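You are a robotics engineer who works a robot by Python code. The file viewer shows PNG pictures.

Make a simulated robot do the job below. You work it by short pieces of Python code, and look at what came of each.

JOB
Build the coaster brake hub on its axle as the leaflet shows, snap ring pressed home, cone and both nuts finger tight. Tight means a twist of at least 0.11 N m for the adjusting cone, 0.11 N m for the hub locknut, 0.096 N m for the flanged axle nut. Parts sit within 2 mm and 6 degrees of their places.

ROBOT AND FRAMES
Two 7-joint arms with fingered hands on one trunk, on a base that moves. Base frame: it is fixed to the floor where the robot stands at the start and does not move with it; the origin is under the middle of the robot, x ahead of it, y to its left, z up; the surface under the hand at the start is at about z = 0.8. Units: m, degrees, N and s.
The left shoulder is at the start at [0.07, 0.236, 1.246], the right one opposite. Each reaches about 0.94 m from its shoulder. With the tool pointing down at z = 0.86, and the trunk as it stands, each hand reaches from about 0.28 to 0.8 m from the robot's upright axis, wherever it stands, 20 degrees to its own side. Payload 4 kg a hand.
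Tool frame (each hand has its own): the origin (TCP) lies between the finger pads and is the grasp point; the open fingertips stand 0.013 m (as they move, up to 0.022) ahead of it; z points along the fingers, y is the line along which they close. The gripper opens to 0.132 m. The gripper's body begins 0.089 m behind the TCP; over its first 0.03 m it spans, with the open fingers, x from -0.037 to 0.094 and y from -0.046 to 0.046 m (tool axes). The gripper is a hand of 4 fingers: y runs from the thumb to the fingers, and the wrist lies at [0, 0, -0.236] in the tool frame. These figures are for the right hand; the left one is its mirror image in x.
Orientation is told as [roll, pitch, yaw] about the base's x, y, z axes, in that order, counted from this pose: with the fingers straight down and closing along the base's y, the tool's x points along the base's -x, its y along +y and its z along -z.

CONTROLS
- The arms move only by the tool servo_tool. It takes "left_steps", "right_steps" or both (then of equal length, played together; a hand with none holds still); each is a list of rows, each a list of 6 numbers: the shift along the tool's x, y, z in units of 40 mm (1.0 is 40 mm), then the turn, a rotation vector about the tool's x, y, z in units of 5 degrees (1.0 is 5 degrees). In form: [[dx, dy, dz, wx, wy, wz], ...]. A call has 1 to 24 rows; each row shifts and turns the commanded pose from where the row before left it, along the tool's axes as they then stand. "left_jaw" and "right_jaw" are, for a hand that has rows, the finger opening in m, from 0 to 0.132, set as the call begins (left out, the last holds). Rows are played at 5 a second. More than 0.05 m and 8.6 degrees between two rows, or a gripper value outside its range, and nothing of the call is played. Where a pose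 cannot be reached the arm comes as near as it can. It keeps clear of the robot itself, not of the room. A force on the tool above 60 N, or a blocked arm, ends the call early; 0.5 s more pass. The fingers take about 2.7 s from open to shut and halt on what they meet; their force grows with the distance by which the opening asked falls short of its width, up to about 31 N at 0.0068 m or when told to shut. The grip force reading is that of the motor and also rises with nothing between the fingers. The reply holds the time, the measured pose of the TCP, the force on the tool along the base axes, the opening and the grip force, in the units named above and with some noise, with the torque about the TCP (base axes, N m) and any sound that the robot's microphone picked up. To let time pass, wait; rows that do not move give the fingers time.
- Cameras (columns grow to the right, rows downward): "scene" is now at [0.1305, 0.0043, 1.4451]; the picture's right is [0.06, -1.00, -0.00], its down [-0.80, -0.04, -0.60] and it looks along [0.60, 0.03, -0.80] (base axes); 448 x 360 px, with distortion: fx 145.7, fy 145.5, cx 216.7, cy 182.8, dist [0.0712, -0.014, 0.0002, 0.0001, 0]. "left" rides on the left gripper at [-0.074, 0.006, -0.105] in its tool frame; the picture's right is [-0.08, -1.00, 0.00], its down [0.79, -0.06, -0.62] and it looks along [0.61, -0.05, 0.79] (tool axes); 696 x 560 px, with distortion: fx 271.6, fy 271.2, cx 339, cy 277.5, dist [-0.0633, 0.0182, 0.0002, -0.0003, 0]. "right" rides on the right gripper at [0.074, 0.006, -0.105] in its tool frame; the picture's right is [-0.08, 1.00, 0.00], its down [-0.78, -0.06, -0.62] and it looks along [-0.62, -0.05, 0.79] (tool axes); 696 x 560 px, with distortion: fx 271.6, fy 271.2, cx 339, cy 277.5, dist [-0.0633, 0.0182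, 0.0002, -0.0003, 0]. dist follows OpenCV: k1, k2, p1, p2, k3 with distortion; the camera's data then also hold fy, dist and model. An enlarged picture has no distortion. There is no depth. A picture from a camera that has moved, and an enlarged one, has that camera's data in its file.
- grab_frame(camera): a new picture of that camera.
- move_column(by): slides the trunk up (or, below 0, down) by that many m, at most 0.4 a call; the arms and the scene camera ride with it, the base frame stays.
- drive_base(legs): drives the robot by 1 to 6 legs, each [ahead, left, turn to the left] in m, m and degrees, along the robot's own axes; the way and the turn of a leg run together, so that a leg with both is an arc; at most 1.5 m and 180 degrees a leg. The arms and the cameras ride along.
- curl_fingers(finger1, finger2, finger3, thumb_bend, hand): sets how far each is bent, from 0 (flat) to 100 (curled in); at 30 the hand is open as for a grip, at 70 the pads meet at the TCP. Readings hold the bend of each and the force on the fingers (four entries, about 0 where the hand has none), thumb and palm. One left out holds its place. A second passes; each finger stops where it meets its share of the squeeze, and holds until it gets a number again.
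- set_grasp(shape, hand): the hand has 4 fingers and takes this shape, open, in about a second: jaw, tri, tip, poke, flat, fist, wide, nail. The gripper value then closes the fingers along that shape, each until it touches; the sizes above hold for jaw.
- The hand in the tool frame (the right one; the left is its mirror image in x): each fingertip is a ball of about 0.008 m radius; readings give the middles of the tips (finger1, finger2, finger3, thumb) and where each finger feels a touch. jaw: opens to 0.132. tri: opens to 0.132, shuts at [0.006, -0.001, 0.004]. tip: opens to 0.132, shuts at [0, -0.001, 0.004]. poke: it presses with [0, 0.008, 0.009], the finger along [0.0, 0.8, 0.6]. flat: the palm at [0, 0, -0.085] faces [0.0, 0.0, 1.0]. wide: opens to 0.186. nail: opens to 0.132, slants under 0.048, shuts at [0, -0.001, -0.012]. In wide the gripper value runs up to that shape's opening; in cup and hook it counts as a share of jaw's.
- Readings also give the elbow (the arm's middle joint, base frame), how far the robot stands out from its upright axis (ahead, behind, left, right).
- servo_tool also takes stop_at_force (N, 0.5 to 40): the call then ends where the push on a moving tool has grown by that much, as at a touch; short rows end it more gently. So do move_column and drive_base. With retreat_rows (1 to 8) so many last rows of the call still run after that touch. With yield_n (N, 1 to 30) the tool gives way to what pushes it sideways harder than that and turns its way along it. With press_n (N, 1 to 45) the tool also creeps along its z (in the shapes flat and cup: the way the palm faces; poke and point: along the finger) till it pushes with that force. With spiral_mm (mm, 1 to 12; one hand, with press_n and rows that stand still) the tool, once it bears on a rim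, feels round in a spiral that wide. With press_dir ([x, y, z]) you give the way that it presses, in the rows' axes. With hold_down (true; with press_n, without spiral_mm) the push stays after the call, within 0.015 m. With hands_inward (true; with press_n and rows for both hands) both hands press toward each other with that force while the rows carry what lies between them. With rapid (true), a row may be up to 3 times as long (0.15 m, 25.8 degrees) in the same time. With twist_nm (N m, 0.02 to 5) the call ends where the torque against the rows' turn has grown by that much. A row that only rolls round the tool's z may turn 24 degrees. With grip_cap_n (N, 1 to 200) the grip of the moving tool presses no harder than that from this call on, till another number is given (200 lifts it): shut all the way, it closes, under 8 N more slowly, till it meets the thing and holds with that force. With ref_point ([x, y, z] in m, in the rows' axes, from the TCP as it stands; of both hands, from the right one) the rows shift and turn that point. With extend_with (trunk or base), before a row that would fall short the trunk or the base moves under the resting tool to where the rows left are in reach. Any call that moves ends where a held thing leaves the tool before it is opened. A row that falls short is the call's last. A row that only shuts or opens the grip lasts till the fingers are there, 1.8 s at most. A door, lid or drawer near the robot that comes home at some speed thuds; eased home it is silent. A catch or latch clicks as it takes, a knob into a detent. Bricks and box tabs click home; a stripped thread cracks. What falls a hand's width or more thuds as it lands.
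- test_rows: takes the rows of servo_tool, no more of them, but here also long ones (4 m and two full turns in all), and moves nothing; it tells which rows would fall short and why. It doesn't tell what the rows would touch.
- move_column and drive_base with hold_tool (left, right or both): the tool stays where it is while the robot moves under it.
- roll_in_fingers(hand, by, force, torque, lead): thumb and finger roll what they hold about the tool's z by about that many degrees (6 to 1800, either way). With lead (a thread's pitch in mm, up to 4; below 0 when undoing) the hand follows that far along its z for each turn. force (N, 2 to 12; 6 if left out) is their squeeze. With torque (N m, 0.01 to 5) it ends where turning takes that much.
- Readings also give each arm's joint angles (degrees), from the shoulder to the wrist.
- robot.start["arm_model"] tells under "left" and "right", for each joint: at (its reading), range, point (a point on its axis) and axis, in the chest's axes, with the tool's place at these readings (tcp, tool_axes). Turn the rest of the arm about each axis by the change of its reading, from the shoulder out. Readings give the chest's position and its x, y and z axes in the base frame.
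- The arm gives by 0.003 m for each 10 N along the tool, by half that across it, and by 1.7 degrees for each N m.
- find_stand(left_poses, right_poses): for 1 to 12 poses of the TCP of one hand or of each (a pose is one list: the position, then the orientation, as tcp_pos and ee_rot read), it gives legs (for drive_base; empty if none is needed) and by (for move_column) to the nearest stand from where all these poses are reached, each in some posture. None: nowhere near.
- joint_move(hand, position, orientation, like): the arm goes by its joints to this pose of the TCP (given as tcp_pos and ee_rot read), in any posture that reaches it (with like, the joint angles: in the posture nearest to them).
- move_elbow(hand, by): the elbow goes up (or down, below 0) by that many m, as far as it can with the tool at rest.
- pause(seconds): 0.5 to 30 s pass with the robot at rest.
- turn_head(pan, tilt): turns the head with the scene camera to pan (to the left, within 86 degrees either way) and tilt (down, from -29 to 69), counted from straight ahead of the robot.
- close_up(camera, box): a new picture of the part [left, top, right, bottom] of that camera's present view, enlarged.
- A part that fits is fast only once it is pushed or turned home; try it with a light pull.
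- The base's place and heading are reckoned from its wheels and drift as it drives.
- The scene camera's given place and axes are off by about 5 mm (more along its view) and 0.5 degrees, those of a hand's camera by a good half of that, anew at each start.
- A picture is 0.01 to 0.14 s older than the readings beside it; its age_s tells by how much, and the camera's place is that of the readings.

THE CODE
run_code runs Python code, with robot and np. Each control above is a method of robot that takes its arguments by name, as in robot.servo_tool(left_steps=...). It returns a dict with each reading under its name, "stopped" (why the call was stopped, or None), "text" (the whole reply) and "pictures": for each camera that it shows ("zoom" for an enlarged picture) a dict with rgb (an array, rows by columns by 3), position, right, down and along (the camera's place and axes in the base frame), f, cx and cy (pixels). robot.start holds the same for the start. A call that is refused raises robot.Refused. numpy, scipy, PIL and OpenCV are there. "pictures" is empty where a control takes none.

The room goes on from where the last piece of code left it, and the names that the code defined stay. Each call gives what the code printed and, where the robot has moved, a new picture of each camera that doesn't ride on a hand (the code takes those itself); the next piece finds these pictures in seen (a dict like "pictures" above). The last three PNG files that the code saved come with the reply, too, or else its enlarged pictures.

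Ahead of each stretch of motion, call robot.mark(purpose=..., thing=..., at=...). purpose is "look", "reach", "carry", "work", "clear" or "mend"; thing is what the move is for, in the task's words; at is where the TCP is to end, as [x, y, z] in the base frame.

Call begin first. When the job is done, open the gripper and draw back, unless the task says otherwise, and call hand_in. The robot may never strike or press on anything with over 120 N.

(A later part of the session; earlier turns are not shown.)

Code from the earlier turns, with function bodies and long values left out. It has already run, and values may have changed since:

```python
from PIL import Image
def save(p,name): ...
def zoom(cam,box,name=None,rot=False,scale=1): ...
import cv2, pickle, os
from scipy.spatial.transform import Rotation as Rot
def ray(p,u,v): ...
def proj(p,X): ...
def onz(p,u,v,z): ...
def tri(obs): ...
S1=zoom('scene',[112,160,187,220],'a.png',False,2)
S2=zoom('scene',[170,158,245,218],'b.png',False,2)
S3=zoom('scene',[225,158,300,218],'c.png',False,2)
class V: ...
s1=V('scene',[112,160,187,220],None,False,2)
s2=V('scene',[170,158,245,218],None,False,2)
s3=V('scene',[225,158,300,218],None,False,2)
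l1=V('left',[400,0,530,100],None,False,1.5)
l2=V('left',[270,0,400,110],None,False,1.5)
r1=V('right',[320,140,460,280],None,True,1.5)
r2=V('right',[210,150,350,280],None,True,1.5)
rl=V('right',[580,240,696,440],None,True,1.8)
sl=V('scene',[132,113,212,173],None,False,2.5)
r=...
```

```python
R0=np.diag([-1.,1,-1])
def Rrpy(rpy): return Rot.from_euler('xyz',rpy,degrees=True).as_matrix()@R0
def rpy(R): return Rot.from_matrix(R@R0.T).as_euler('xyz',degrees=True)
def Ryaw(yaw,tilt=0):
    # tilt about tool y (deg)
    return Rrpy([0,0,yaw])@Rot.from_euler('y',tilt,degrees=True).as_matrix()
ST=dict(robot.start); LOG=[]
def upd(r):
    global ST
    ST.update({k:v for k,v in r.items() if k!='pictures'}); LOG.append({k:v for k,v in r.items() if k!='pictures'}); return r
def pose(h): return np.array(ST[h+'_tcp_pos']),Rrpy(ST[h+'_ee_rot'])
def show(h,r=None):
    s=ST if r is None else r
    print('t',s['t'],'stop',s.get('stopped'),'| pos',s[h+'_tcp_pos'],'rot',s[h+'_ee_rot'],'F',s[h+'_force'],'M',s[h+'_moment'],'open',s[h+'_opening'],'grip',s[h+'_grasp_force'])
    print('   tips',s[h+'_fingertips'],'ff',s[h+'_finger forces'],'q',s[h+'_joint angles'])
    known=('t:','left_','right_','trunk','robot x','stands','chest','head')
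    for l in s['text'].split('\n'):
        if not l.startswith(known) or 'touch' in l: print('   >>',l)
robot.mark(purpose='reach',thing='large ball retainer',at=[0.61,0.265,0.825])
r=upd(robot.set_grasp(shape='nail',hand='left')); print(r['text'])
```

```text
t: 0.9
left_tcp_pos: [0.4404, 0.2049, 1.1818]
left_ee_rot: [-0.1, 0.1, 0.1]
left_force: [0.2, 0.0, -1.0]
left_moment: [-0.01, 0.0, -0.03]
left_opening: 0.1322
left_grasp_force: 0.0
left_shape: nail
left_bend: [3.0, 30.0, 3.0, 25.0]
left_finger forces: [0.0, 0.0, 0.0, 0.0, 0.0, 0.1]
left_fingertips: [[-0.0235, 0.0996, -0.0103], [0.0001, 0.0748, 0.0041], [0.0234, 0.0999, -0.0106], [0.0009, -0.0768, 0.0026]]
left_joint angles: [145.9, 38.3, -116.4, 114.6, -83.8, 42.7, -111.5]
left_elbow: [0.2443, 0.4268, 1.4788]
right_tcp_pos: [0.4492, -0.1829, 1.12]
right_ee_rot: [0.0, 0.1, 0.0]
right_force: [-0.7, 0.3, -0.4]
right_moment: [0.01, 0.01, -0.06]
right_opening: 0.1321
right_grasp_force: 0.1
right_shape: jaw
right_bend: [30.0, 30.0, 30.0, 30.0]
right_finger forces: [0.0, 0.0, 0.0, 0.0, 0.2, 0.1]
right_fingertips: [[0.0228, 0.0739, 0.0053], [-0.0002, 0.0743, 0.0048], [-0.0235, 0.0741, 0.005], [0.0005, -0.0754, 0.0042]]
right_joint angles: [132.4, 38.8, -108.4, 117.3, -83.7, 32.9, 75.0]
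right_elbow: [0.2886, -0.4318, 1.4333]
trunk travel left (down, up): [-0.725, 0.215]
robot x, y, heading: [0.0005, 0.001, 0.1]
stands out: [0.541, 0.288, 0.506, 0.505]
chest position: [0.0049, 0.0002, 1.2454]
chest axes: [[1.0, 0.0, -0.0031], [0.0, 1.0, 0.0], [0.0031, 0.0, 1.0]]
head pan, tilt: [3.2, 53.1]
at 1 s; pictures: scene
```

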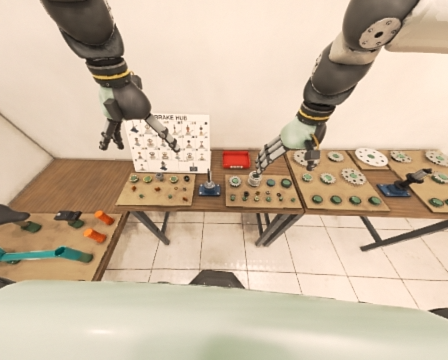

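```python
VIEWS=[]
CAL={'left':np.zeros(6),'right':np.zeros(6),'scene':np.zeros(6)}
def corr(p,cam,d=None):
    d=CAL[cam] if d is None else d
    Rc=np.stack([p['right'],p['down'],p['along']],1)
    U,_,Vt=np.linalg.svd(Rc); Rc=U@Vt
    q=dict(p); q['position']=np.array(p['position'])+Rc@d[:3]
    R2=Rc@Rot.from_rotvec(d[3:]).as_matrix()
    q['right'],q['down'],q['along']=R2.T
    return q
class View:
    def __init__(s,cam):
        s.cam=cam; s.full=robot.grab_frame(camera=cam)['pictures'][cam]; s.z={}; s.id=len(VIEWS); VIEWS.append(s)
        s.st=dict(ST)
    def at(s,key,X,mag=6):
        H,W=s.full['rgb'].shape[:2]
        u,v=proj(corr(s.full,s.cam),X); w,h=W/mag,H/mag
        l=np.clip(u-w/2,0,W-w); t=np.clip(v-h/2,0,H-h)
        s.z[key]=zoom(s.cam,[round(l),round(t),round(l+w),round(t+h)]); return s.z[key]
    def c(s,key=None): return corr(s.full if key is None else s.z[key],s.cam)
PT={'tip':[.5603,.0633,.969],'foot':[.5603,.0635,.875],'bwash':[.5586,.2398,.805],'spring':[.5525,.1928,.815],'st2':[.5036,.26,.82],'st1':[.4983,.40,.83],
 'shoe1':[.5406,.4538,.82],'shoe2':[.5396,.3312,.82],'shoe3':[.4937,.1815,.82],'retA':[.603,.477,.822],'retB':[.61,.265,.822],'spacer':[.6045,.4064,.82],'driver':[.6067,.3345,.85],'clutch':[.608,.193,.84],
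 'sprocket':[.614,-.068,.82],'awash':[.5265,-.058,.812],'cone':[.542,-.1247,.813],'lnut':[.5555,-.1864,.805],'fnut':[.5627,-.238,.806],'kwash':[.5536,-.2936,.80],'snap':[.624,-.262,.81],'dust':[.629,-.346,.81],'sret':[.517,-.175,.814],'shell':[.623,-.169,.85]}
vL0=View('left')
for k in ['tip','foot','bwash','spring','st2','st1','shoe1','shoe2','shoe3','awash','cone','lnut','sret','fnut']: vL0.at(k,PT[k])
vR0=View('right')
for k in ['bwash','spring','st2','retB','sprocket','awash','cone','lnut','sret','fnut','kwash','snap','dust','shell','foot']: vR0.at(k,PT[k])
vS0=View('scene')
for k in ['foot','retB','spacer','sprocket','snap','shell']: vS0.at(k,PT[k])

def rows_from(p0,Ra,wps):
    rows=[];p=p0.copy();R=Ra.copy()
    for (q,Rq) in wps:
        rows.append(list(R.T@(q-p)/0.04)+list(Rot.from_matrix(R.T@Rq).as_rotvec(degrees=True)/5)); p=q;R=Rq
    return [[float(x) for x in r] for r in rows]
def path(p0,Ra,p1,Rb,via=None,step=0.03,ang=8.0,n=None,dyaw=None,nmin=1):
    # smooth path; via = list of intermediate points (rounded corners)
    pts=[p0]+[np.array(v,float) for v in (via or [])]+[np.array(p1,float)]
    P=np.array(pts)
    for it in range(3):
        if len(P)<3: break
        Q=[P[0]]
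        for i in range(1,len(P)-1):
            for nb in (P[i-1],P[i+1]):
                d=nb-P[i]; L=np.linalg.norm(d); Q.append(P[i]+d*min(0.3,0.02/max(L,1e-9)))
        Q.append(P[-1]); P=np.array(Q)
    s=np.r_[0,np.cumsum(np.linalg.norm(np.diff(P,axis=0),axis=1))]; L=s[-1]
    if dyaw is not None:
        Rz=Rot.from_euler('z',dyaw,degrees=True).as_matrix(); rv=Rot.from_matrix((Rz@Ra).T@Rb).as_rotvec(degrees=True); A=np.hypot(dyaw,np.linalg.norm(rv))
    else:
        rv=Rot.from_matrix(Ra.T@Rb).as_rotvec(degrees=True); A=np.linalg.norm(rv)
    if n is None: n=int(max(nmin,np.ceil(L/step),np.ceil(A/ang)))
    t=np.arange(1,n+1)/n; 
    e=0.6*t+0.4*(3*t**2-2*t**3) if n>3 else t
    out=[]
    for ti,ei in zip(t,e):
        q=np.array([np.interp(ei*L,s,P[:,k]) for k in range(3)])
        Rq=Ra@Rot.from_rotvec(rv*ti,degrees=True).as_matrix()
        if dyaw is not None: Rq=Rot.from_euler('z',dyaw*ti,degrees=True).as_matrix()@Rq
        out.append((q,Rq))
    return out
def test(h,wps):
    p,R=pose(h); r=robot.test_rows(**{h+'_steps':rows_from(p,R,wps)}); print(r['text'])
p,R=pose('left')
test('left',path(p,R,[0.61,0.265,0.93],Ryaw(90))+[(np.array([0.61,0.265,0.82]),Ryaw(90)),(np.array([0.603,0.477,0.82]),Ryaw(90)),(np.array([0.56,0.063,1.0]),Ryaw(90)),(np.array([0.56,0.063,1.0]),Ryaw(90,30)),(np.array([0.56,0.063,.87]),Ryaw(90,30))])
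print(Ryaw(90,30))
```

```text
every row is in reach
left fingertips at the last pose, as now bent (base frame): [[0.459, 0.088, 0.868], [0.485, 0.061, 0.866], [0.459, 0.049, 0.891], [0.635, 0.062, 0.868]]
[[-0.    -1.    -0.   ]
 [-0.866  0.    -0.5  ]
 [ 0.5    0.    -0.866]]
at 1 s; pictures: scene, 073_zoom.png, 074_zoom.png, 075_zoom.png
```

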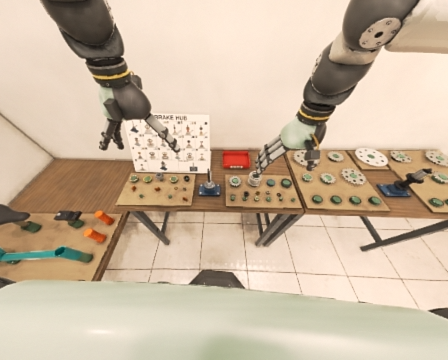

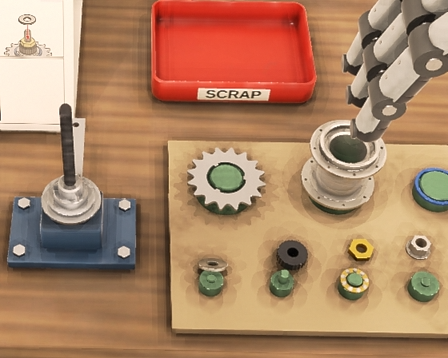

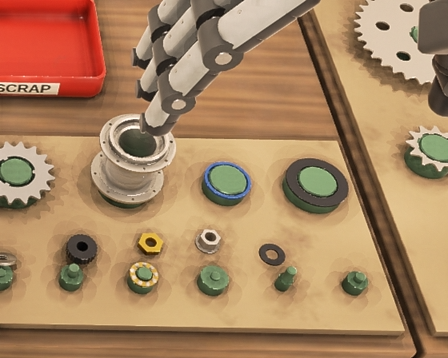

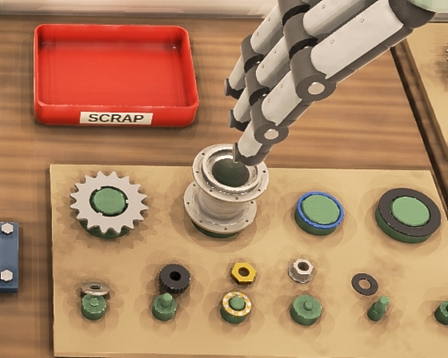

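```python
def play(h,wps,jaw=None,start=None,**kw):
    p,R=pose(h) if start is None else start
    rows=rows_from(p,R,wps); r=None
    for i in range(0,len(rows),24):
        a={h+'_steps':rows[i:i+24]}
        if jaw is not None and i==0: a[h+'_jaw']=float(jaw)
        r=upd(robot.servo_tool(**a,**kw))
        if r['stopped']: break
    return r
def go(h,p1,Rb=None,jaw=None,via=None,step=0.03,n=None,dyaw=None,nmin=1,quiet=False,**kw):
    p,R=pose(h); Rb=R if Rb is None else Rb
    r=play(h,path(p,R,p1,Rb,via=via,step=step,n=n,dyaw=dyaw,nmin=nmin),jaw=jaw,**kw)
    if not quiet:
        show(h); p,R=pose(h); print('   err mm',(p-np.array(p1))*1000,'deg',Rot.from_matrix(R@Rb.T).as_rotvec(degrees=True))
    return r
r=go('left',[0.608,0.265,0.96],Ryaw(90),jaw=0.056)
vL1=View('left'); save(vL1.full,'a.png')
sl=V('scene',[130,112,212,174],'b.png',False,2.5)
print(r['pictures'].keys())
```

```text
t 4.4 stop None | pos [0.6073, 0.2643, 0.9596] rot [-0.1, 0.1, 90.1] F [-0.3, 0.2, 0.1] M [0.01, -0.01, 0.01] open 0.0558 grip 0.1
   tips [[-0.0225, 0.1029, -0.012], [0.0009, 0.0352, -0.0046], [0.0231, 0.1036, -0.0119], [-0.0003, -0.0381, -0.007]] ff [0.1, 0.1, 0.1, 0.0, 0.0, 0.0] q [114.1, 32.3, -126.9, 84.1, -68.3, 22.3, -40.3]
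   >> left joints allow a turn about the tool's z of: [140.0, -220.0]
   err mm [-0.7 -0.7 -0.4] deg [-0.0999 -0.1001  0.1001]
dict_keys([])
at 4 s; pictures: scene, a.png, b.png
```

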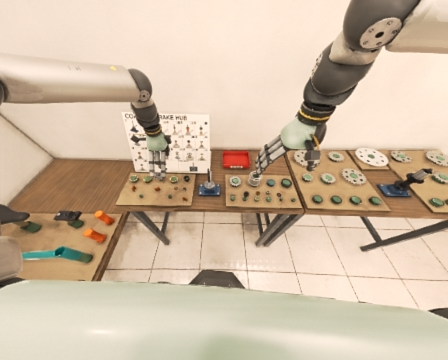

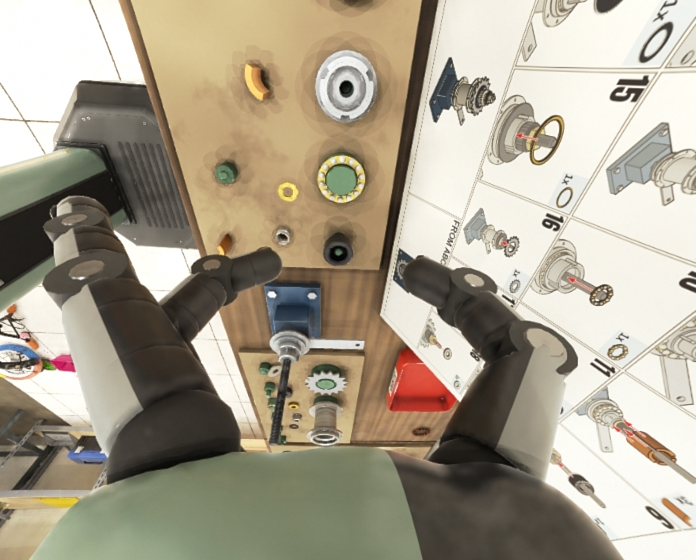

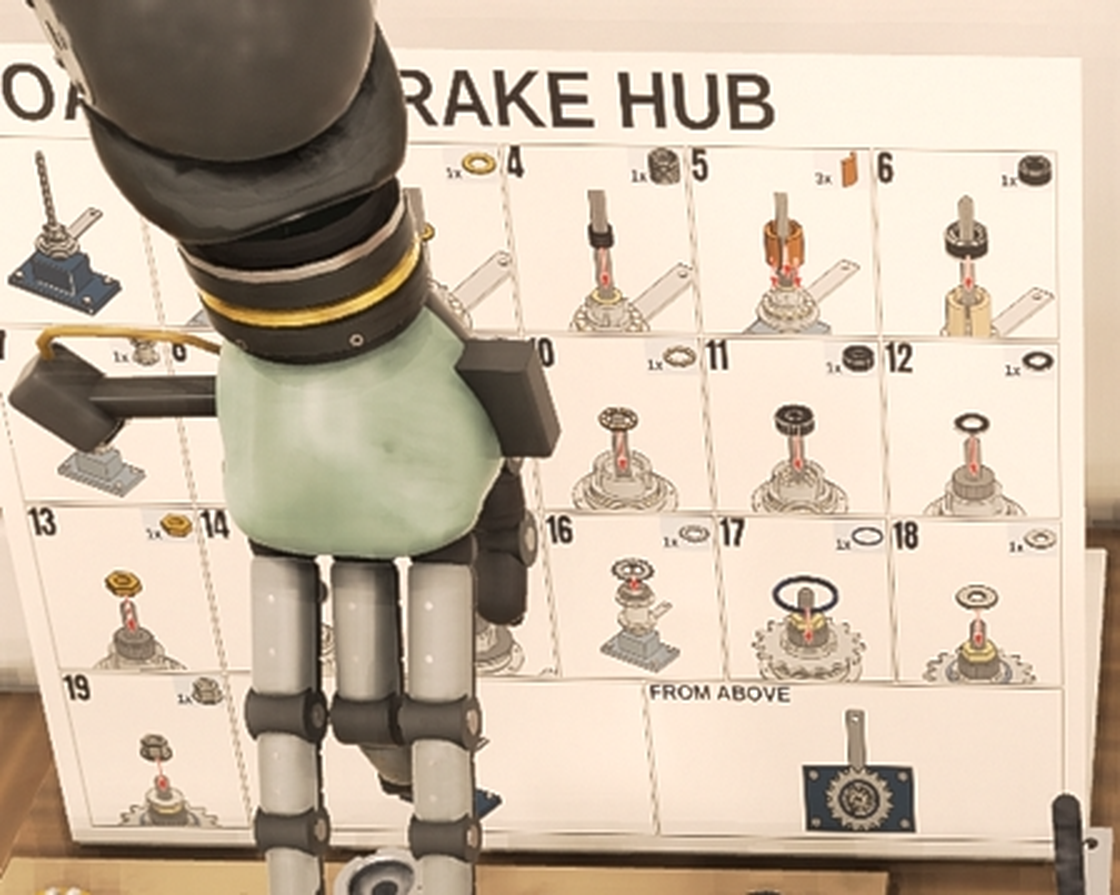

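```python
for k in ['tip','foot','bwash','spring','st2','shoe2','shoe3','retB','driver','clutch','sprocket','shell']: vL1.at(k,PT[k])
def rectify(ps,O,ex,ey,W,H,res):
    us,vs=np.meshgrid(np.arange(int(W/res))*res,np.arange(int(H/res))*res)
    X=O+us[...,None]*ex+vs[...,None]*ey
    out=np.zeros(us.shape+(3,),np.uint8)
    for p in ps:
        uv=proj(p,X.reshape(-1,3)).reshape(us.shape+(2,)).astype(np.float32)
        h,w=p['rgb'].shape[:2]
        m=(uv[...,0]>2)&(uv[...,0]<w-3)&(uv[...,1]>2)&(uv[...,1]<h-3)&(((X-p['position'])@p['along'])>0.01)
        im=cv2.remap(np.ascontiguousarray(p['rgb']),uv[...,0],uv[...,1],cv2.INTER_CUBIC)
        out[m]=im[m]
    return out
ex=np.array([0.036,-1,0]);ex/=np.linalg.norm(ex); ey=np.array([-0.51,-0.018,-0.86]);ey/=np.linalg.norm(ey)
O=np.array([0.8054,0.2877,1.0283])-ex*0.12-ey*0.01
ps=[zoom('left',b) for b in ([420,0,696,220],[420,170,696,390],[420,340,696,560])]
im=rectify(ps,O,ex,ey,0.33,0.28,0.00025); Image.fromarray(im).save('a.png')
def mosaic(ims,name,cols=2,scale=1):
    ims=[i if isinstance(i,np.ndarray) else i['rgb'] for i in ims]
    h=max(i.shape[0] for i in ims); w=max(i.shape[1] for i in ims); rows=(len(ims)+cols-1)//cols
    M=np.zeros((rows*h,cols*w,3),np.uint8)
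    for k,i in enumerate(ims): M[(k//cols)*h:(k//cols)*h+i.shape[0],(k%cols)*w:(k%cols)*w+i.shape[1]]=i
    im=Image.fromarray(M)
    if scale!=1: im=im.resize((int(im.width*scale),int(im.height*scale)),Image.LANCZOS)
    im.save(name)
mosaic([vL1.z[k] for k in ['retB','driver','clutch','bwash']],'b.png')
mosaic([vL1.z[k] for k in ['foot','tip','shoe2','shell']],'c.png')
```

```text
at 4 s; pictures: a.png, b.png, c.png
```

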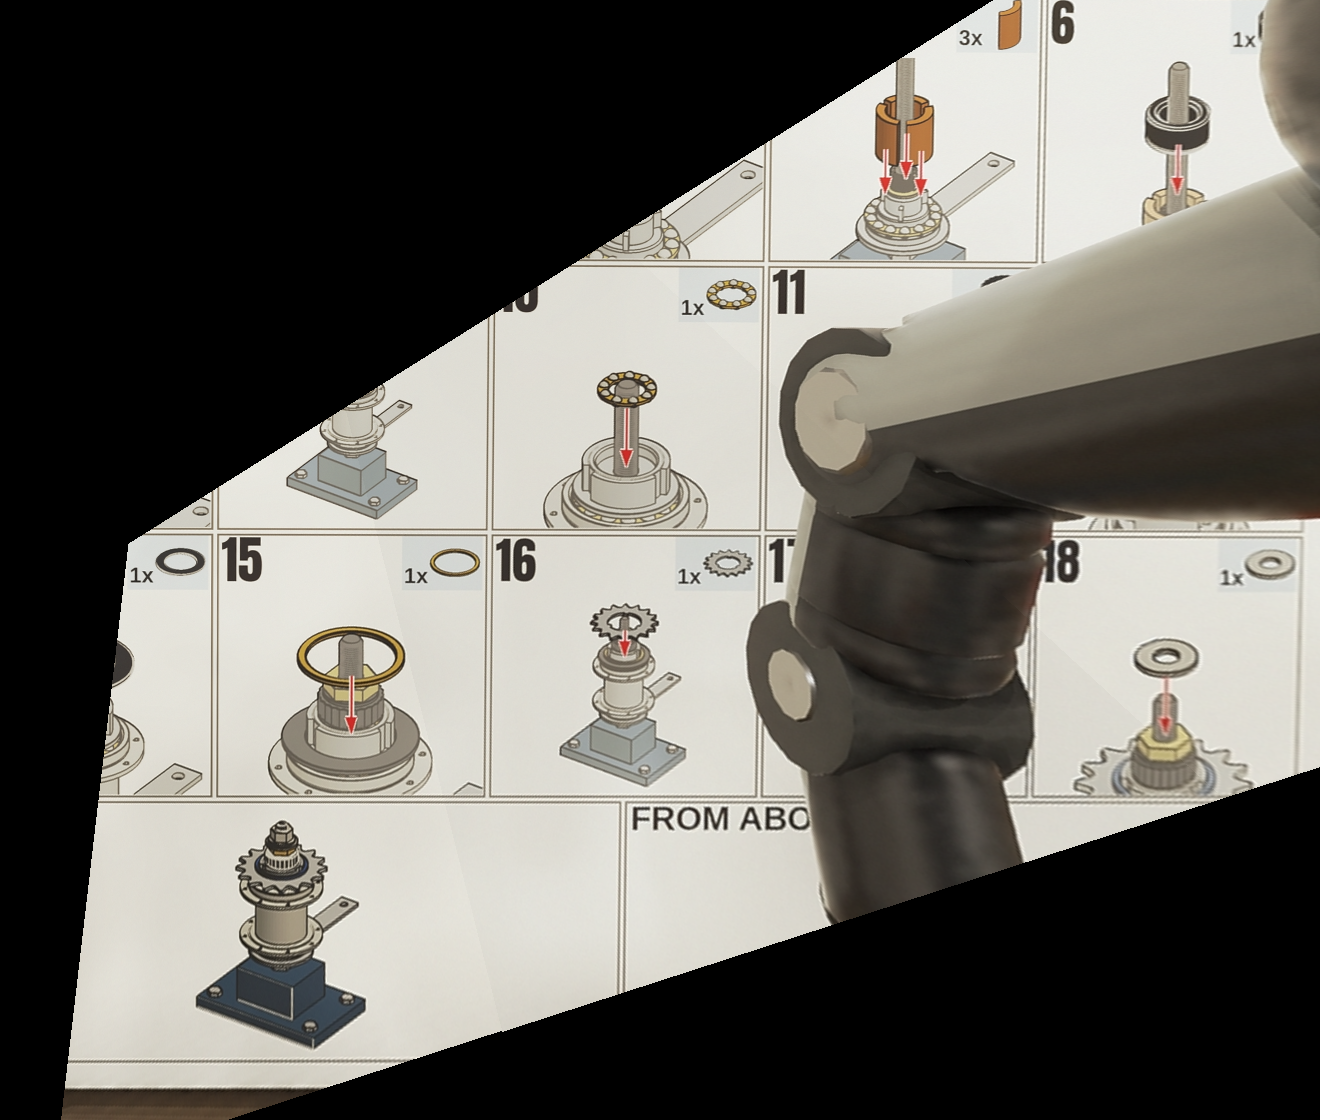

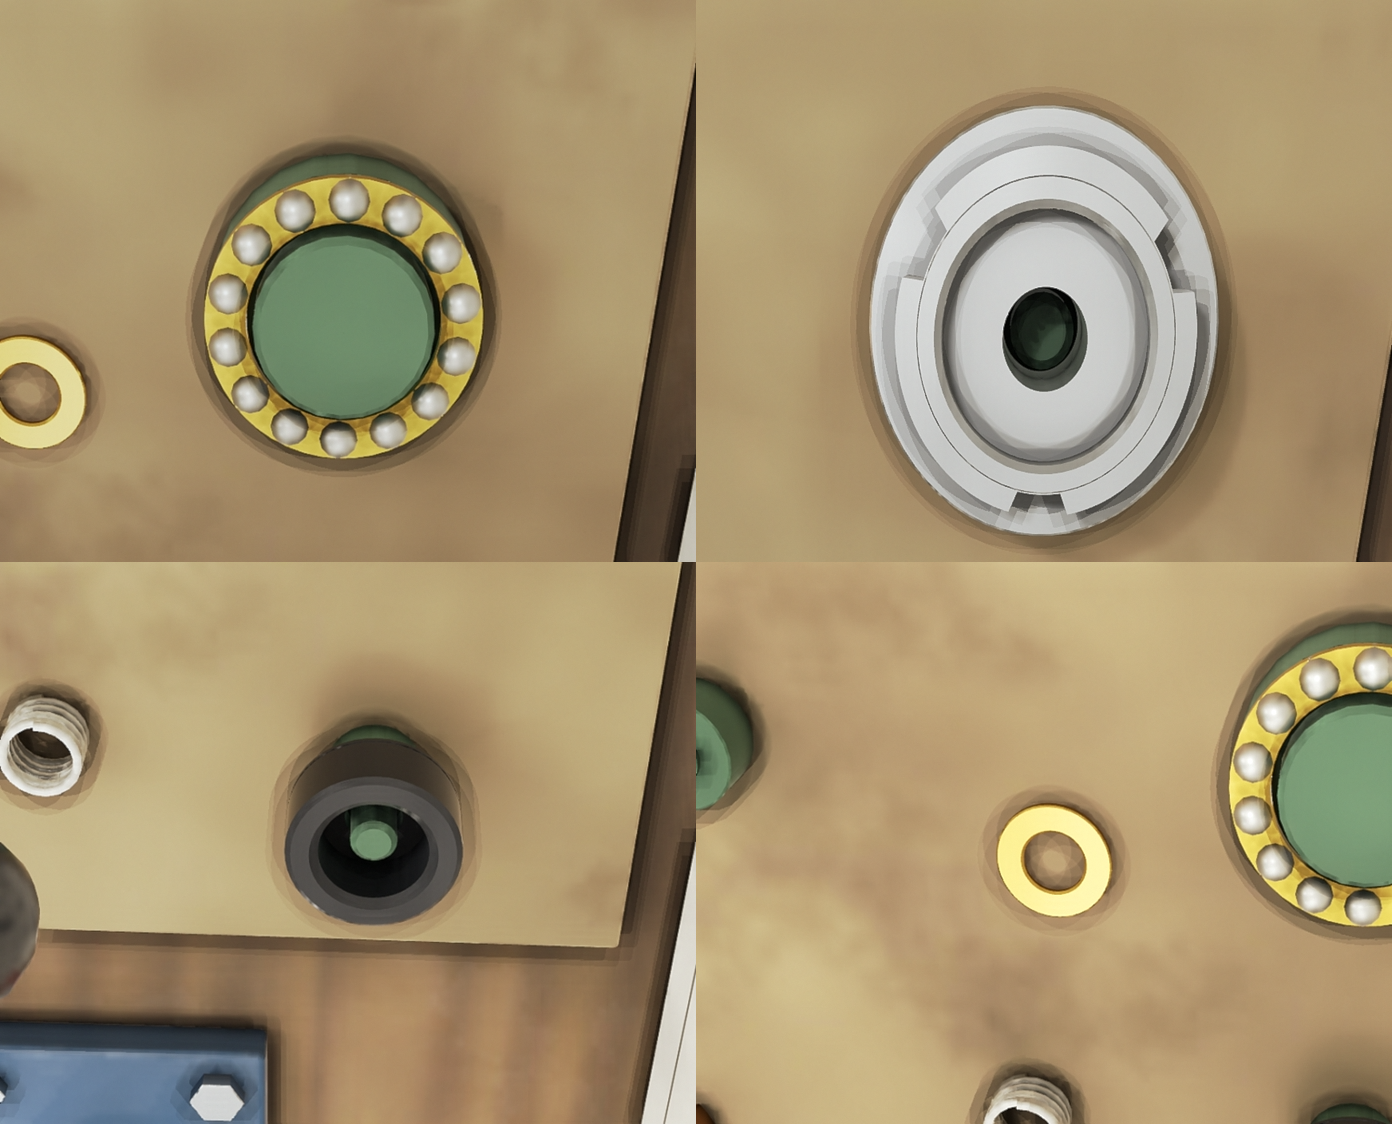

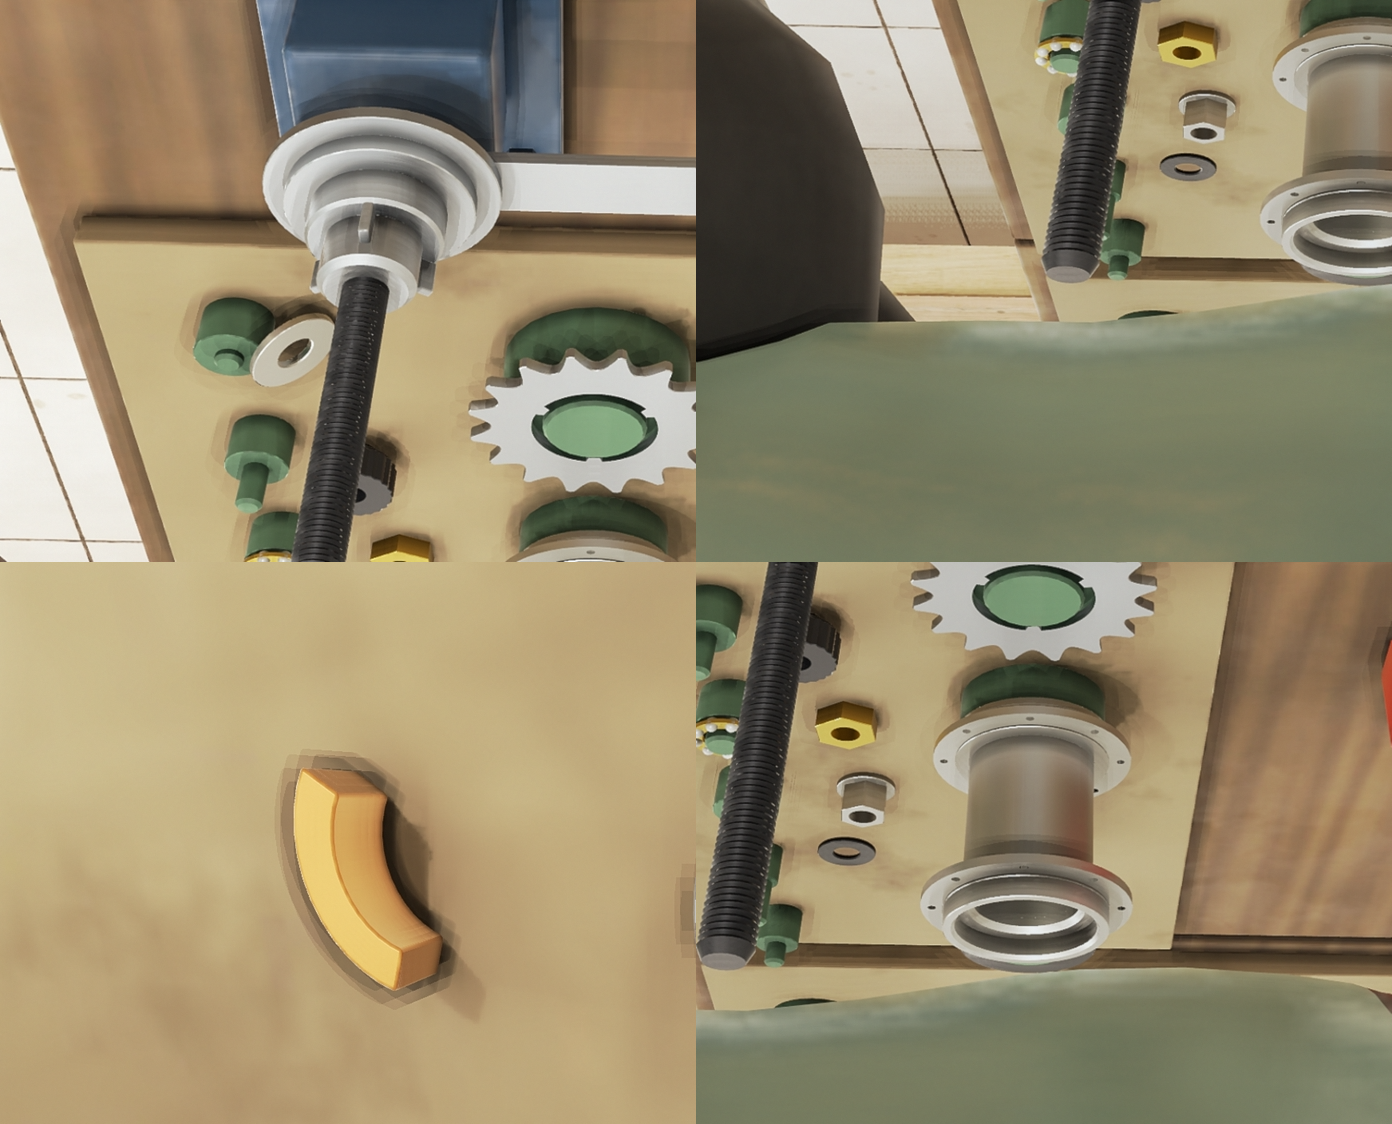

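```python
from scipy.optimize import least_squares
from scipy.ndimage import map_coordinates, gaussian_filter, gaussian_filter1d
def samp(p,X,sig=0.8):
    key='_f%g'%sig
    if key not in p: p[key]=gaussian_filter(p['rgb'].astype(np.float32),(sig,sig,0))
    uv=proj(p,X.reshape(-1,3)); im=p[key]
    o=np.stack([map_coordinates(im[...,c],[uv[:,1],uv[:,0]],order=1,mode='nearest') for c in range(3)],-1)
    return o.reshape(X.shape[:-1]+(3,))
def basis(nrm):
    n=np.array(nrm,float); n/=np.linalg.norm(n); a=np.cross([0,1,0],n); a/=np.linalg.norm(a); return a,np.cross(n,a),n
def top(p,C,half=0.03,res=None,N=500,nrm=(0,0,1)):
    # top view: up = +x, left = +y
    a,b,n=basis(nrm); res=2*half/N
    return rectify([p],np.array(C)+a*half+b*half,-b,-a,2*half+res/2,2*half+res/2,res)
def hough(p,C,rr,srch=0.006,nrm=(0,0,1),arc=(0,360)):
    a,b,n=basis(nrm); res=0.0001; half=srch+rr[1]+0.001; N=int(2*half/res)
    g=(np.arange(N)-N//2)*res; X=np.array(C)+g[:,None,None]*a+g[None,:,None]*b
    im=gaussian_filter(samp(p,X),(1.5,1.5,0)); gx=np.gradient(im,axis=0); gy=np.gradient(im,axis=1)
    th=np.radians(np.linspace(arc[0],arc[1],48,endpoint=False)); k=int(srch/res); best=(-1,)
    for r in np.arange(rr[0],rr[1]+1e-9,0.0001):
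        S=np.zeros((2*k+1,2*k+1))
        for t in th:
            i=N//2+int(round(r*np.cos(t)/res)); j=N//2+int(round(r*np.sin(t)/res))
            d=gx[i-k:i+k+1,j-k:j+k+1]*np.cos(t)+gy[i-k:i+k+1,j-k:j+k+1]*np.sin(t)
            S+=np.sqrt(np.minimum(np.linalg.norm(d,axis=-1),12))
        m=S.max()
        if m>best[0]:
            i,j=np.unravel_index(S.argmax(),S.shape); best=(m,np.array(C)+(i-k)*res*a+(j-k)*res*b,r)
    return best[1],best[2]
def edges(p,C,r,w=0.0005,nrm=(0,0,1),arc=(0,360),N=90,thr=0.25,fixr=False,iters=2):
    a,b,n=basis(nrm); C=np.array(C,float)
    arcs=[arc] if np.isscalar(arc[0]) else arc
    th=np.concatenate([np.radians(np.arange(A[0],A[1],360/N)) for A in arcs]); D=np.cos(th)[:,None]*a+np.sin(th)[:,None]*b
    for it in range(iters):
        s=np.linspace(-w,w,41); X=C+(r+s)[None,:,None]*D[:,None,:]
        I=samp(p,X); G=np.linalg.norm(gaussian_filter1d(I,1.5,axis=1,order=1),axis=-1)
        j=G.argmax(1); gm=G.max(1); ok=(j>1)&(j<39)&(gm>thr*np.median(gm))
        uv=proj(p,X[:,20]); H,W=p['rgb'].shape[:2]; ok&=(uv[:,0]>4)&(uv[:,0]<W-5)&(uv[:,1]>4)&(uv[:,1]<H-5)
        jj=np.clip(j,1,39); ii=np.arange(len(j)); den=G[ii,jj-1]-2*G[ii,jj]+G[ii,jj+1]
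        off=np.where(abs(den)>1e-9,0.5*(G[ii,jj-1]-G[ii,jj+1])/np.where(abs(den)>1e-9,den,1),0)
        E=(C+(r+s[jj]+np.clip(off,-1,1)*(s[1]-s[0]))[:,None]*D)[ok]
        e2=np.stack([(E-C)@a,(E-C)@b],1)*1000
        f=lambda x: np.hypot(e2[:,0]-x[0],e2[:,1]-x[1])-(r*1000 if fixr else x[2])
        o=least_squares(f,[0,0,r*1000],loss='cauchy',f_scale=0.06)
        C=C+(o.x[0]*a+o.x[1]*b)/1000; r=r if fixr else o.x[2]/1000; res=f(o.x); w=max(w*0.6,0.0003)
    inl=abs(res)<max(0.1,2.5*np.median(abs(res)))
    return dict(C=C,r=r,uv=proj(p,E[inl]),n=int(inl.sum()),N=len(th),rms=float(np.sqrt(np.mean(res[inl]**2))))
def overlay(p,circs=(),pts=(),crop=None,scale=1):
    im=np.ascontiguousarray(p['rgb']).copy()
    if scale!=1: im=cv2.resize(im,None,fx=scale,fy=scale,interpolation=cv2.INTER_CUBIC)
    for c in circs:
        C,r=c[:2]; a,b,n=basis(c[2] if len(c)>2 else (0,0,1)); th=np.linspace(0,2*np.pi,60,endpoint=False)
        uv=(proj(p,np.array(C)+r*(np.cos(th)[:,None]*a+np.sin(th)[:,None]*b))+0.5)*scale-0.5
        for u,v in uv:
            if abs(u)<1e4 and abs(v)<1e4: cv2.circle(im,(int(round(u)),int(round(v))),1,(255,0,0),-1)
    for X in pts:
        u,v=(proj(p,np.array(X))+0.5)*scale-0.5; cv2.drawMarker(im,(int(round(u)),int(round(v))),(0,255,255),cv2.MARKER_CROSS,12,1)
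    return im
F={'bwash':('bwash',[.5586,.2398,.806],(0.0085,0.0105)),
   'tip':('tip',[.5603,.0633,.969],(0.003,0.004)),
   'retB':('retB',[.61,.265,.826],(0.0115,0.0135)),
   'sprocket':('sprocket',[.614,-.068,.824],(0.0125,0.0145)),
   'kwash':('kwash',[.5536,-.2936,.806],(0.009,0.0115)),
   'snap':('snap',[.624,-.262,.822],(0.015,0.0165)),
   'lnut':('lnut',[.5555,-.1864,.811],(0.004,0.0052)),
   'fnut':('fnut',[.5627,-.238,.818],(0.004,0.0052)),
   'sret':('sret',[.517,-.175,.824],(0.005,0.0065))}
vL1.z['kwash']=vL1.z['lnut']=vL1.z['fnut']=vL1.z['shell']
ims=[];lab=[]
for k,(zk,C,rr) in F.items():
    for v in (vL0,vL1,vR0):
        if zk in v.z:
            im=top(v.c(zk),C,0.025,N=250); cv2.putText(im,f'{k} v{v.id}',(3,14),0,0.5,(255,255,255),1); cv2.drawMarker(im,(125,125),(0,255,255),0,8,1); ims.append(im)
mosaic(ims,'a.png',cols=5)
```

```text
at 4 s; pictures: a.png
```

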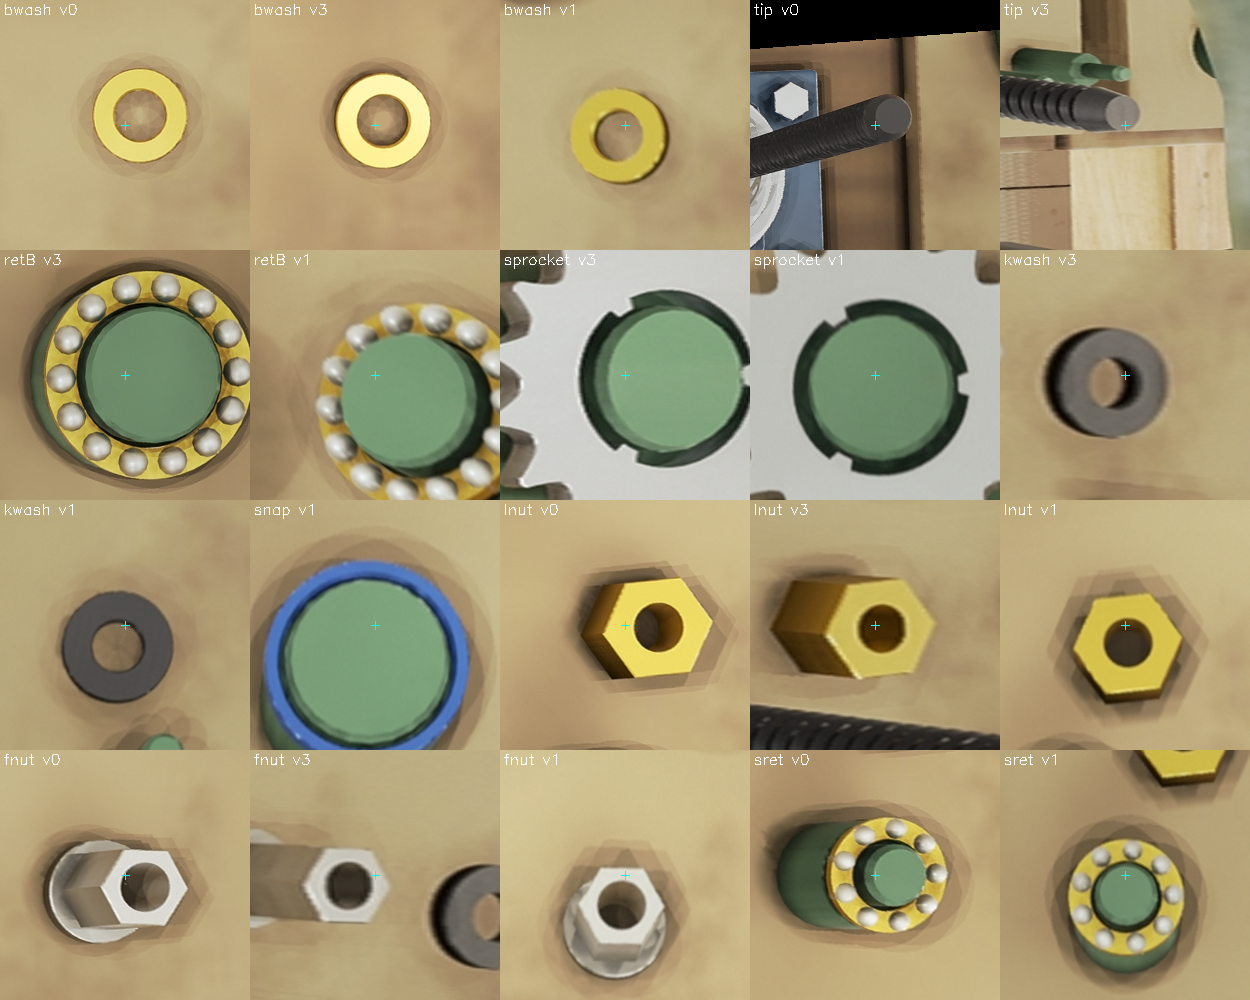

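```python
OBS=[]  # (feature, view, zoomkey, uv edge pts, weight)
FEAT={}
def addobs(name,v,zk,C,r,w=0.0006,arc=(0,360),wt=1,store=True):
    p=v.c(zk); e=edges(p,C,r,w=w,arc=arc)
    if store:
        OBS[:]=[o for o in OBS if not(o[0]==name and o[1] is v)]
        OBS.append((name,v,zk,e['uv'],wt)); FEAT.setdefault(name,np.r_[e['C'],e['r']])
    print(name,v.id,e['C'],round(e['r']*1000,2),e['n'],'/',e['N'],round(e['rms'],3))
    return e
def px2w(C,u,v,half=0.025,N=250):
    res=2*half/N; return np.array(C)+np.array([half-v*res,half-u*res,0])
init={'bwash':[(vL0,139.7,115.5,.0093),(vL1,133.3,120.7,.0093),(vR0,117.5,135,.0093)],
'tip':[(vL0,142,116.5,.0035),(vL1,122.5,112,.0035)],
'kwash':[(vL1,112,132.5,.0109),(vR0,118,146,.011)],
'lnut':[(vL0,158.5,127.5,.0049),(vL1,132,127.5,.0048),(vR0,127.5,142,.0049)],
'fnut':[(vL0,145,137,.0049),(vL1,98.5,136,.0046),(vR0,121.5,154,.0049)],
'sret':[(vL0,144,126,.0059),(vR0,127,144.5,.0059)]}
ims=[]
for k,L in init.items():
    for v,u,vv,r_ in L:
        e=addobs(k,v,k,px2w(F[k][1],u,vv),r_,w=0.0005)
        q=dict(v.c(k)); q['rgb']=overlay(q,[(e['C'],e['r'])]); ims.append(top(q,e['C'],0.014,N=280))
mosaic(ims,'a.png',cols=5)
POSE_D={}
def bundle(cams=('left','right'),verbose=True,sp=0.00015,sr=0.04,fixed=()):
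    names=sorted({o[0] for o in OBS}); vs=sorted({o[1].id for o in OBS})
    x0=np.r_[np.concatenate([CAL[c]*1000 for c in cams]),np.concatenate([FEAT[n]*1000 for n in names]),np.zeros(6*len(vs))]
    nc=6*len(cams); nf=4*len(names)
    pre=[]
    for name,v,zk,uv,wt in OBS:
        p=v.z[zk]; uv=uv[::max(1,len(uv)//24)]
        d=np.stack([(uv[:,0]-p['cx'])/p['f'],(uv[:,1]-p['cy'])/p['f'],np.ones(len(uv))],1)
        pre.append((names.index(name),v,vs.index(v.id),p,d,wt))
    def cam_of(x,v,vi,p):
        dl=x[6*cams.index(v.cam):][:6]/1000 if v.cam in cams else CAL[v.cam]
        q=corr(p,v.cam,dl); Rc=np.stack([q['right'],q['down'],q['along']],1); e=x[nc+nf+6*vi:][:6]
        piv=np.array(v.st[v.cam+'_tcp_pos']) if v.cam!='scene' else q['position']
        Re=Rot.from_rotvec(e[3:]*np.radians(sr)).as_matrix()
        return piv+Re@(q['position']-piv)+e[:3]*sp,Re@Rc
    def res(x,detail=False):
        out=[];det=[]
        for fi,v,vi,p,d,wt in pre:
            o,Rc=cam_of(x,v,vi,p); f=x[nc+4*fi:][:4]/1000; D=d@Rc.T
            t=(f[2]-o[2])/D[:,2]; X=o+D*t[:,None]; rad=X[:,:2]-f[:2]; rn=np.linalg.norm(rad,axis=1)
            u=np.c_[rad/rn[:,None],np.zeros(len(rn))]; gu=np.hypot(u@Rc[:,0]-(D*u).sum(1)/D[:,2]*Rc[2,0],u@Rc[:,1]-(D*u).sum(1)/D[:,2]*Rc[2,1])*t/p['f']
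            e=(rn-f[3])/gu  # px
            out.append(e*wt/0.5/np.sqrt(len(e)/4)); det.append((names[fi],v.id,round(float(np.sqrt(np.mean(e**2))),2)))
        for i,c in enumerate(cams):
            s=1 if c!='scene' else 1.7
            out.append(x[6*i:6*i+3]/(2.5*s)); out.append(x[6*i+3:6*i+6]/(4.5*s))
        out.append(x[nc+nf:])
        return det if detail else np.concatenate(out)
    o=least_squares(res,x0,loss='soft_l1',f_scale=2.0,x_scale=1.0)
    cov=np.linalg.pinv(o.jac.T@o.jac); sd=np.sqrt(np.diag(cov)); x=o.x
    for i,c in enumerate(cams): CAL[c]=x[6*i:6*i+6]/1000; print(c,x[6*i:6*i+6].round(2),'sd',sd[6*i:6*i+6].round(2))
    for i,n in enumerate(names):
        FEAT[n]=x[nc+4*i:][:4]/1000
        if verbose: print(n,x[nc+4*i:][:4].round(2),'sd',sd[nc+4*i:][:4].round(2))
    if verbose: print(res(x,True)); print({v:x[nc+nf+6*i:][:6].round(1) for i,v in enumerate(vs)})
    print('cost',o.cost)
bundle()
```

```text
bwash 0 [0.5606 0.2369 0.806 ] 9.23 88 / 90 0.039
bwash 3 [0.5595 0.2382 0.806 ] 9.31 81 / 90 0.036
bwash 1 [0.5566 0.2413 0.806 ] 9.37 86 / 90 0.127
tip 0 [0.5622 0.0598 0.969 ] 3.53 85 / 90 0.032
tip 3 [0.5627 0.0639 0.969 ] 3.46 65 / 90 0.063
kwash 3 [ 0.552  -0.2912  0.806 ] 10.87 77 / 90 0.145
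kwash 1 [ 0.5492 -0.2919  0.806 ] 11.27 81 / 90 0.076
lnut 0 [ 0.5551 -0.193   0.811 ] 4.94 74 / 90 0.041
lnut 3 [ 0.5548 -0.1877  0.811 ] 4.76 77 / 90 0.091
lnut 1 [ 0.552  -0.1869  0.811 ] 4.86 79 / 90 0.04
fnut 0 [ 0.5603 -0.2419  0.818 ] 4.92 74 / 90 0.043
fnut 3 [ 0.5606 -0.2325  0.818 ] 4.69 86 / 90 0.109
fnut 1 [ 0.5568 -0.2372  0.818 ] 4.84 87 / 90 0.042
sret 0 [ 0.517 -0.179  0.824] 6.21 78 / 90 0.064
sret 1 [ 0.5131 -0.1752  0.824 ] 6.11 66 / 90 0.055
left [-0.89 -0.67 -0.47 -5.52 -2.86 -0.51] sd [0.52 1.21 1.62 1.   2.34 2.43]
right [-0.35  1.44  1.05 -0.38  0.19  2.71] sd [2.08 1.92 1.82 3.46 2.82 2.71]
bwash [558.29 238.67 809.5    9.21] sd [0.42 0.71 2.76 0.06]
fnut [ 557.81 -237.12  819.71    4.85] sd [1.64 2.61 2.66 0.05]
kwash [ 549.25 -290.92  810.09   11.11] sd [1.8  2.93 2.78 0.09]
lnut [ 552.44 -186.94  814.75    4.85] sd [1.49 2.35 2.64 0.05]
sret [ 514.81 -175.24  825.16    6.16] sd [1.43 2.28 2.62 0.05]
tip [560.77  62.16 969.95   3.5 ] sd [0.78 0.86 2.07 0.03]
[('bwash', 0, 0.33), ('bwash', 3, 0.24), ('bwash', 1, 0.53), ('tip', 0, 0.25), ('tip', 3, 0.2), ('kwash', 3, 0.42), ('kwash', 1, 0.28), ('lnut', 0, 0.22), ('lnut', 3, 0.28), ('lnut', 1, 0.17), ('fnut', 0, 0.22), ('fnut', 3, 0.26), ('fnut', 1, 0.26), ('sret', 0, 0.28), ('sret', 1, 0.28)]
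{0: array([-0. , -0. ,  0. ,  0. , -0. ,  0.8]), 1: array([ 0. , -0. ,  0. ,  0.1,  0. , -0.1]), 3: array([-0. ,  0. , -0. , -0.2,  0. , -0.9])}
cost 12.441142238124893
at 4 s; pictures: a.png
```

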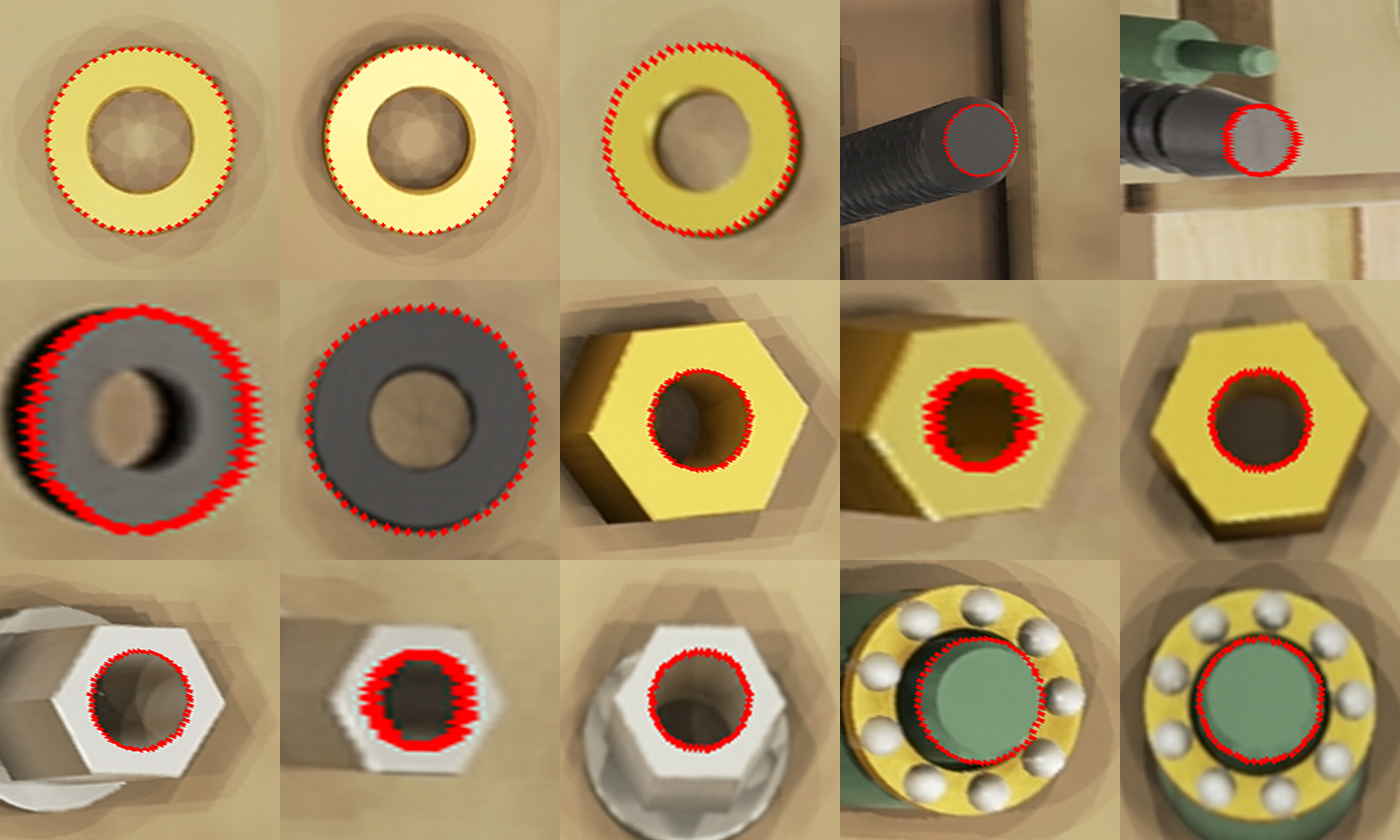

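```python
def tips(h,st=None):
    st=ST if st is None else st
    p=np.array(st[h+'_tcp_pos']); R=Rrpy(st[h+'_ee_rot']); return p+np.array(st[h+'_fingertips'])@R.T
def ballcirc(p,X,r=0.008):
    d=np.array(X)-p['position']; L=np.linalg.norm(d); n=d/L
    return (np.array(X)-n*r*r/L, r*np.sqrt(1-(r/L)**2), n)
T=tips('left'); ims=[]
for i in (1,3):
    vL1.at('f%d'%i,T[i],5); p=vL1.c('f%d'%i); ims.append(overlay(p,[ballcirc(p,T[i])],[T[i]]))
sv=View('scene'); sv.at('h',T[3]); 
rv=View('right'); rv.at('h',T[3],5); rv.at('h2',T[1],5)
p=sv.c('h'); ims.append(overlay(p,[ballcirc(p,t) for t in T],scale=1.5))
p=rv.c('h2'); ims.append(overlay(p,[ballcirc(p,t) for t in T]))
mosaic(ims,'a.png')
mosaic([top(vL1.c('retB'),[.61,.262,.826],0.03,N=600),top(vR0.c('retB'),[.61,.262,.826],0.03,N=600),top(vL1.c('foot'),[.5608,.0622,.88],0.035,N=600),top(vL0.c('foot'),[.5608,.0622,.88],0.035,N=600)],'b.png')
```

```text
at 4 s; pictures: a.png, b.png
```

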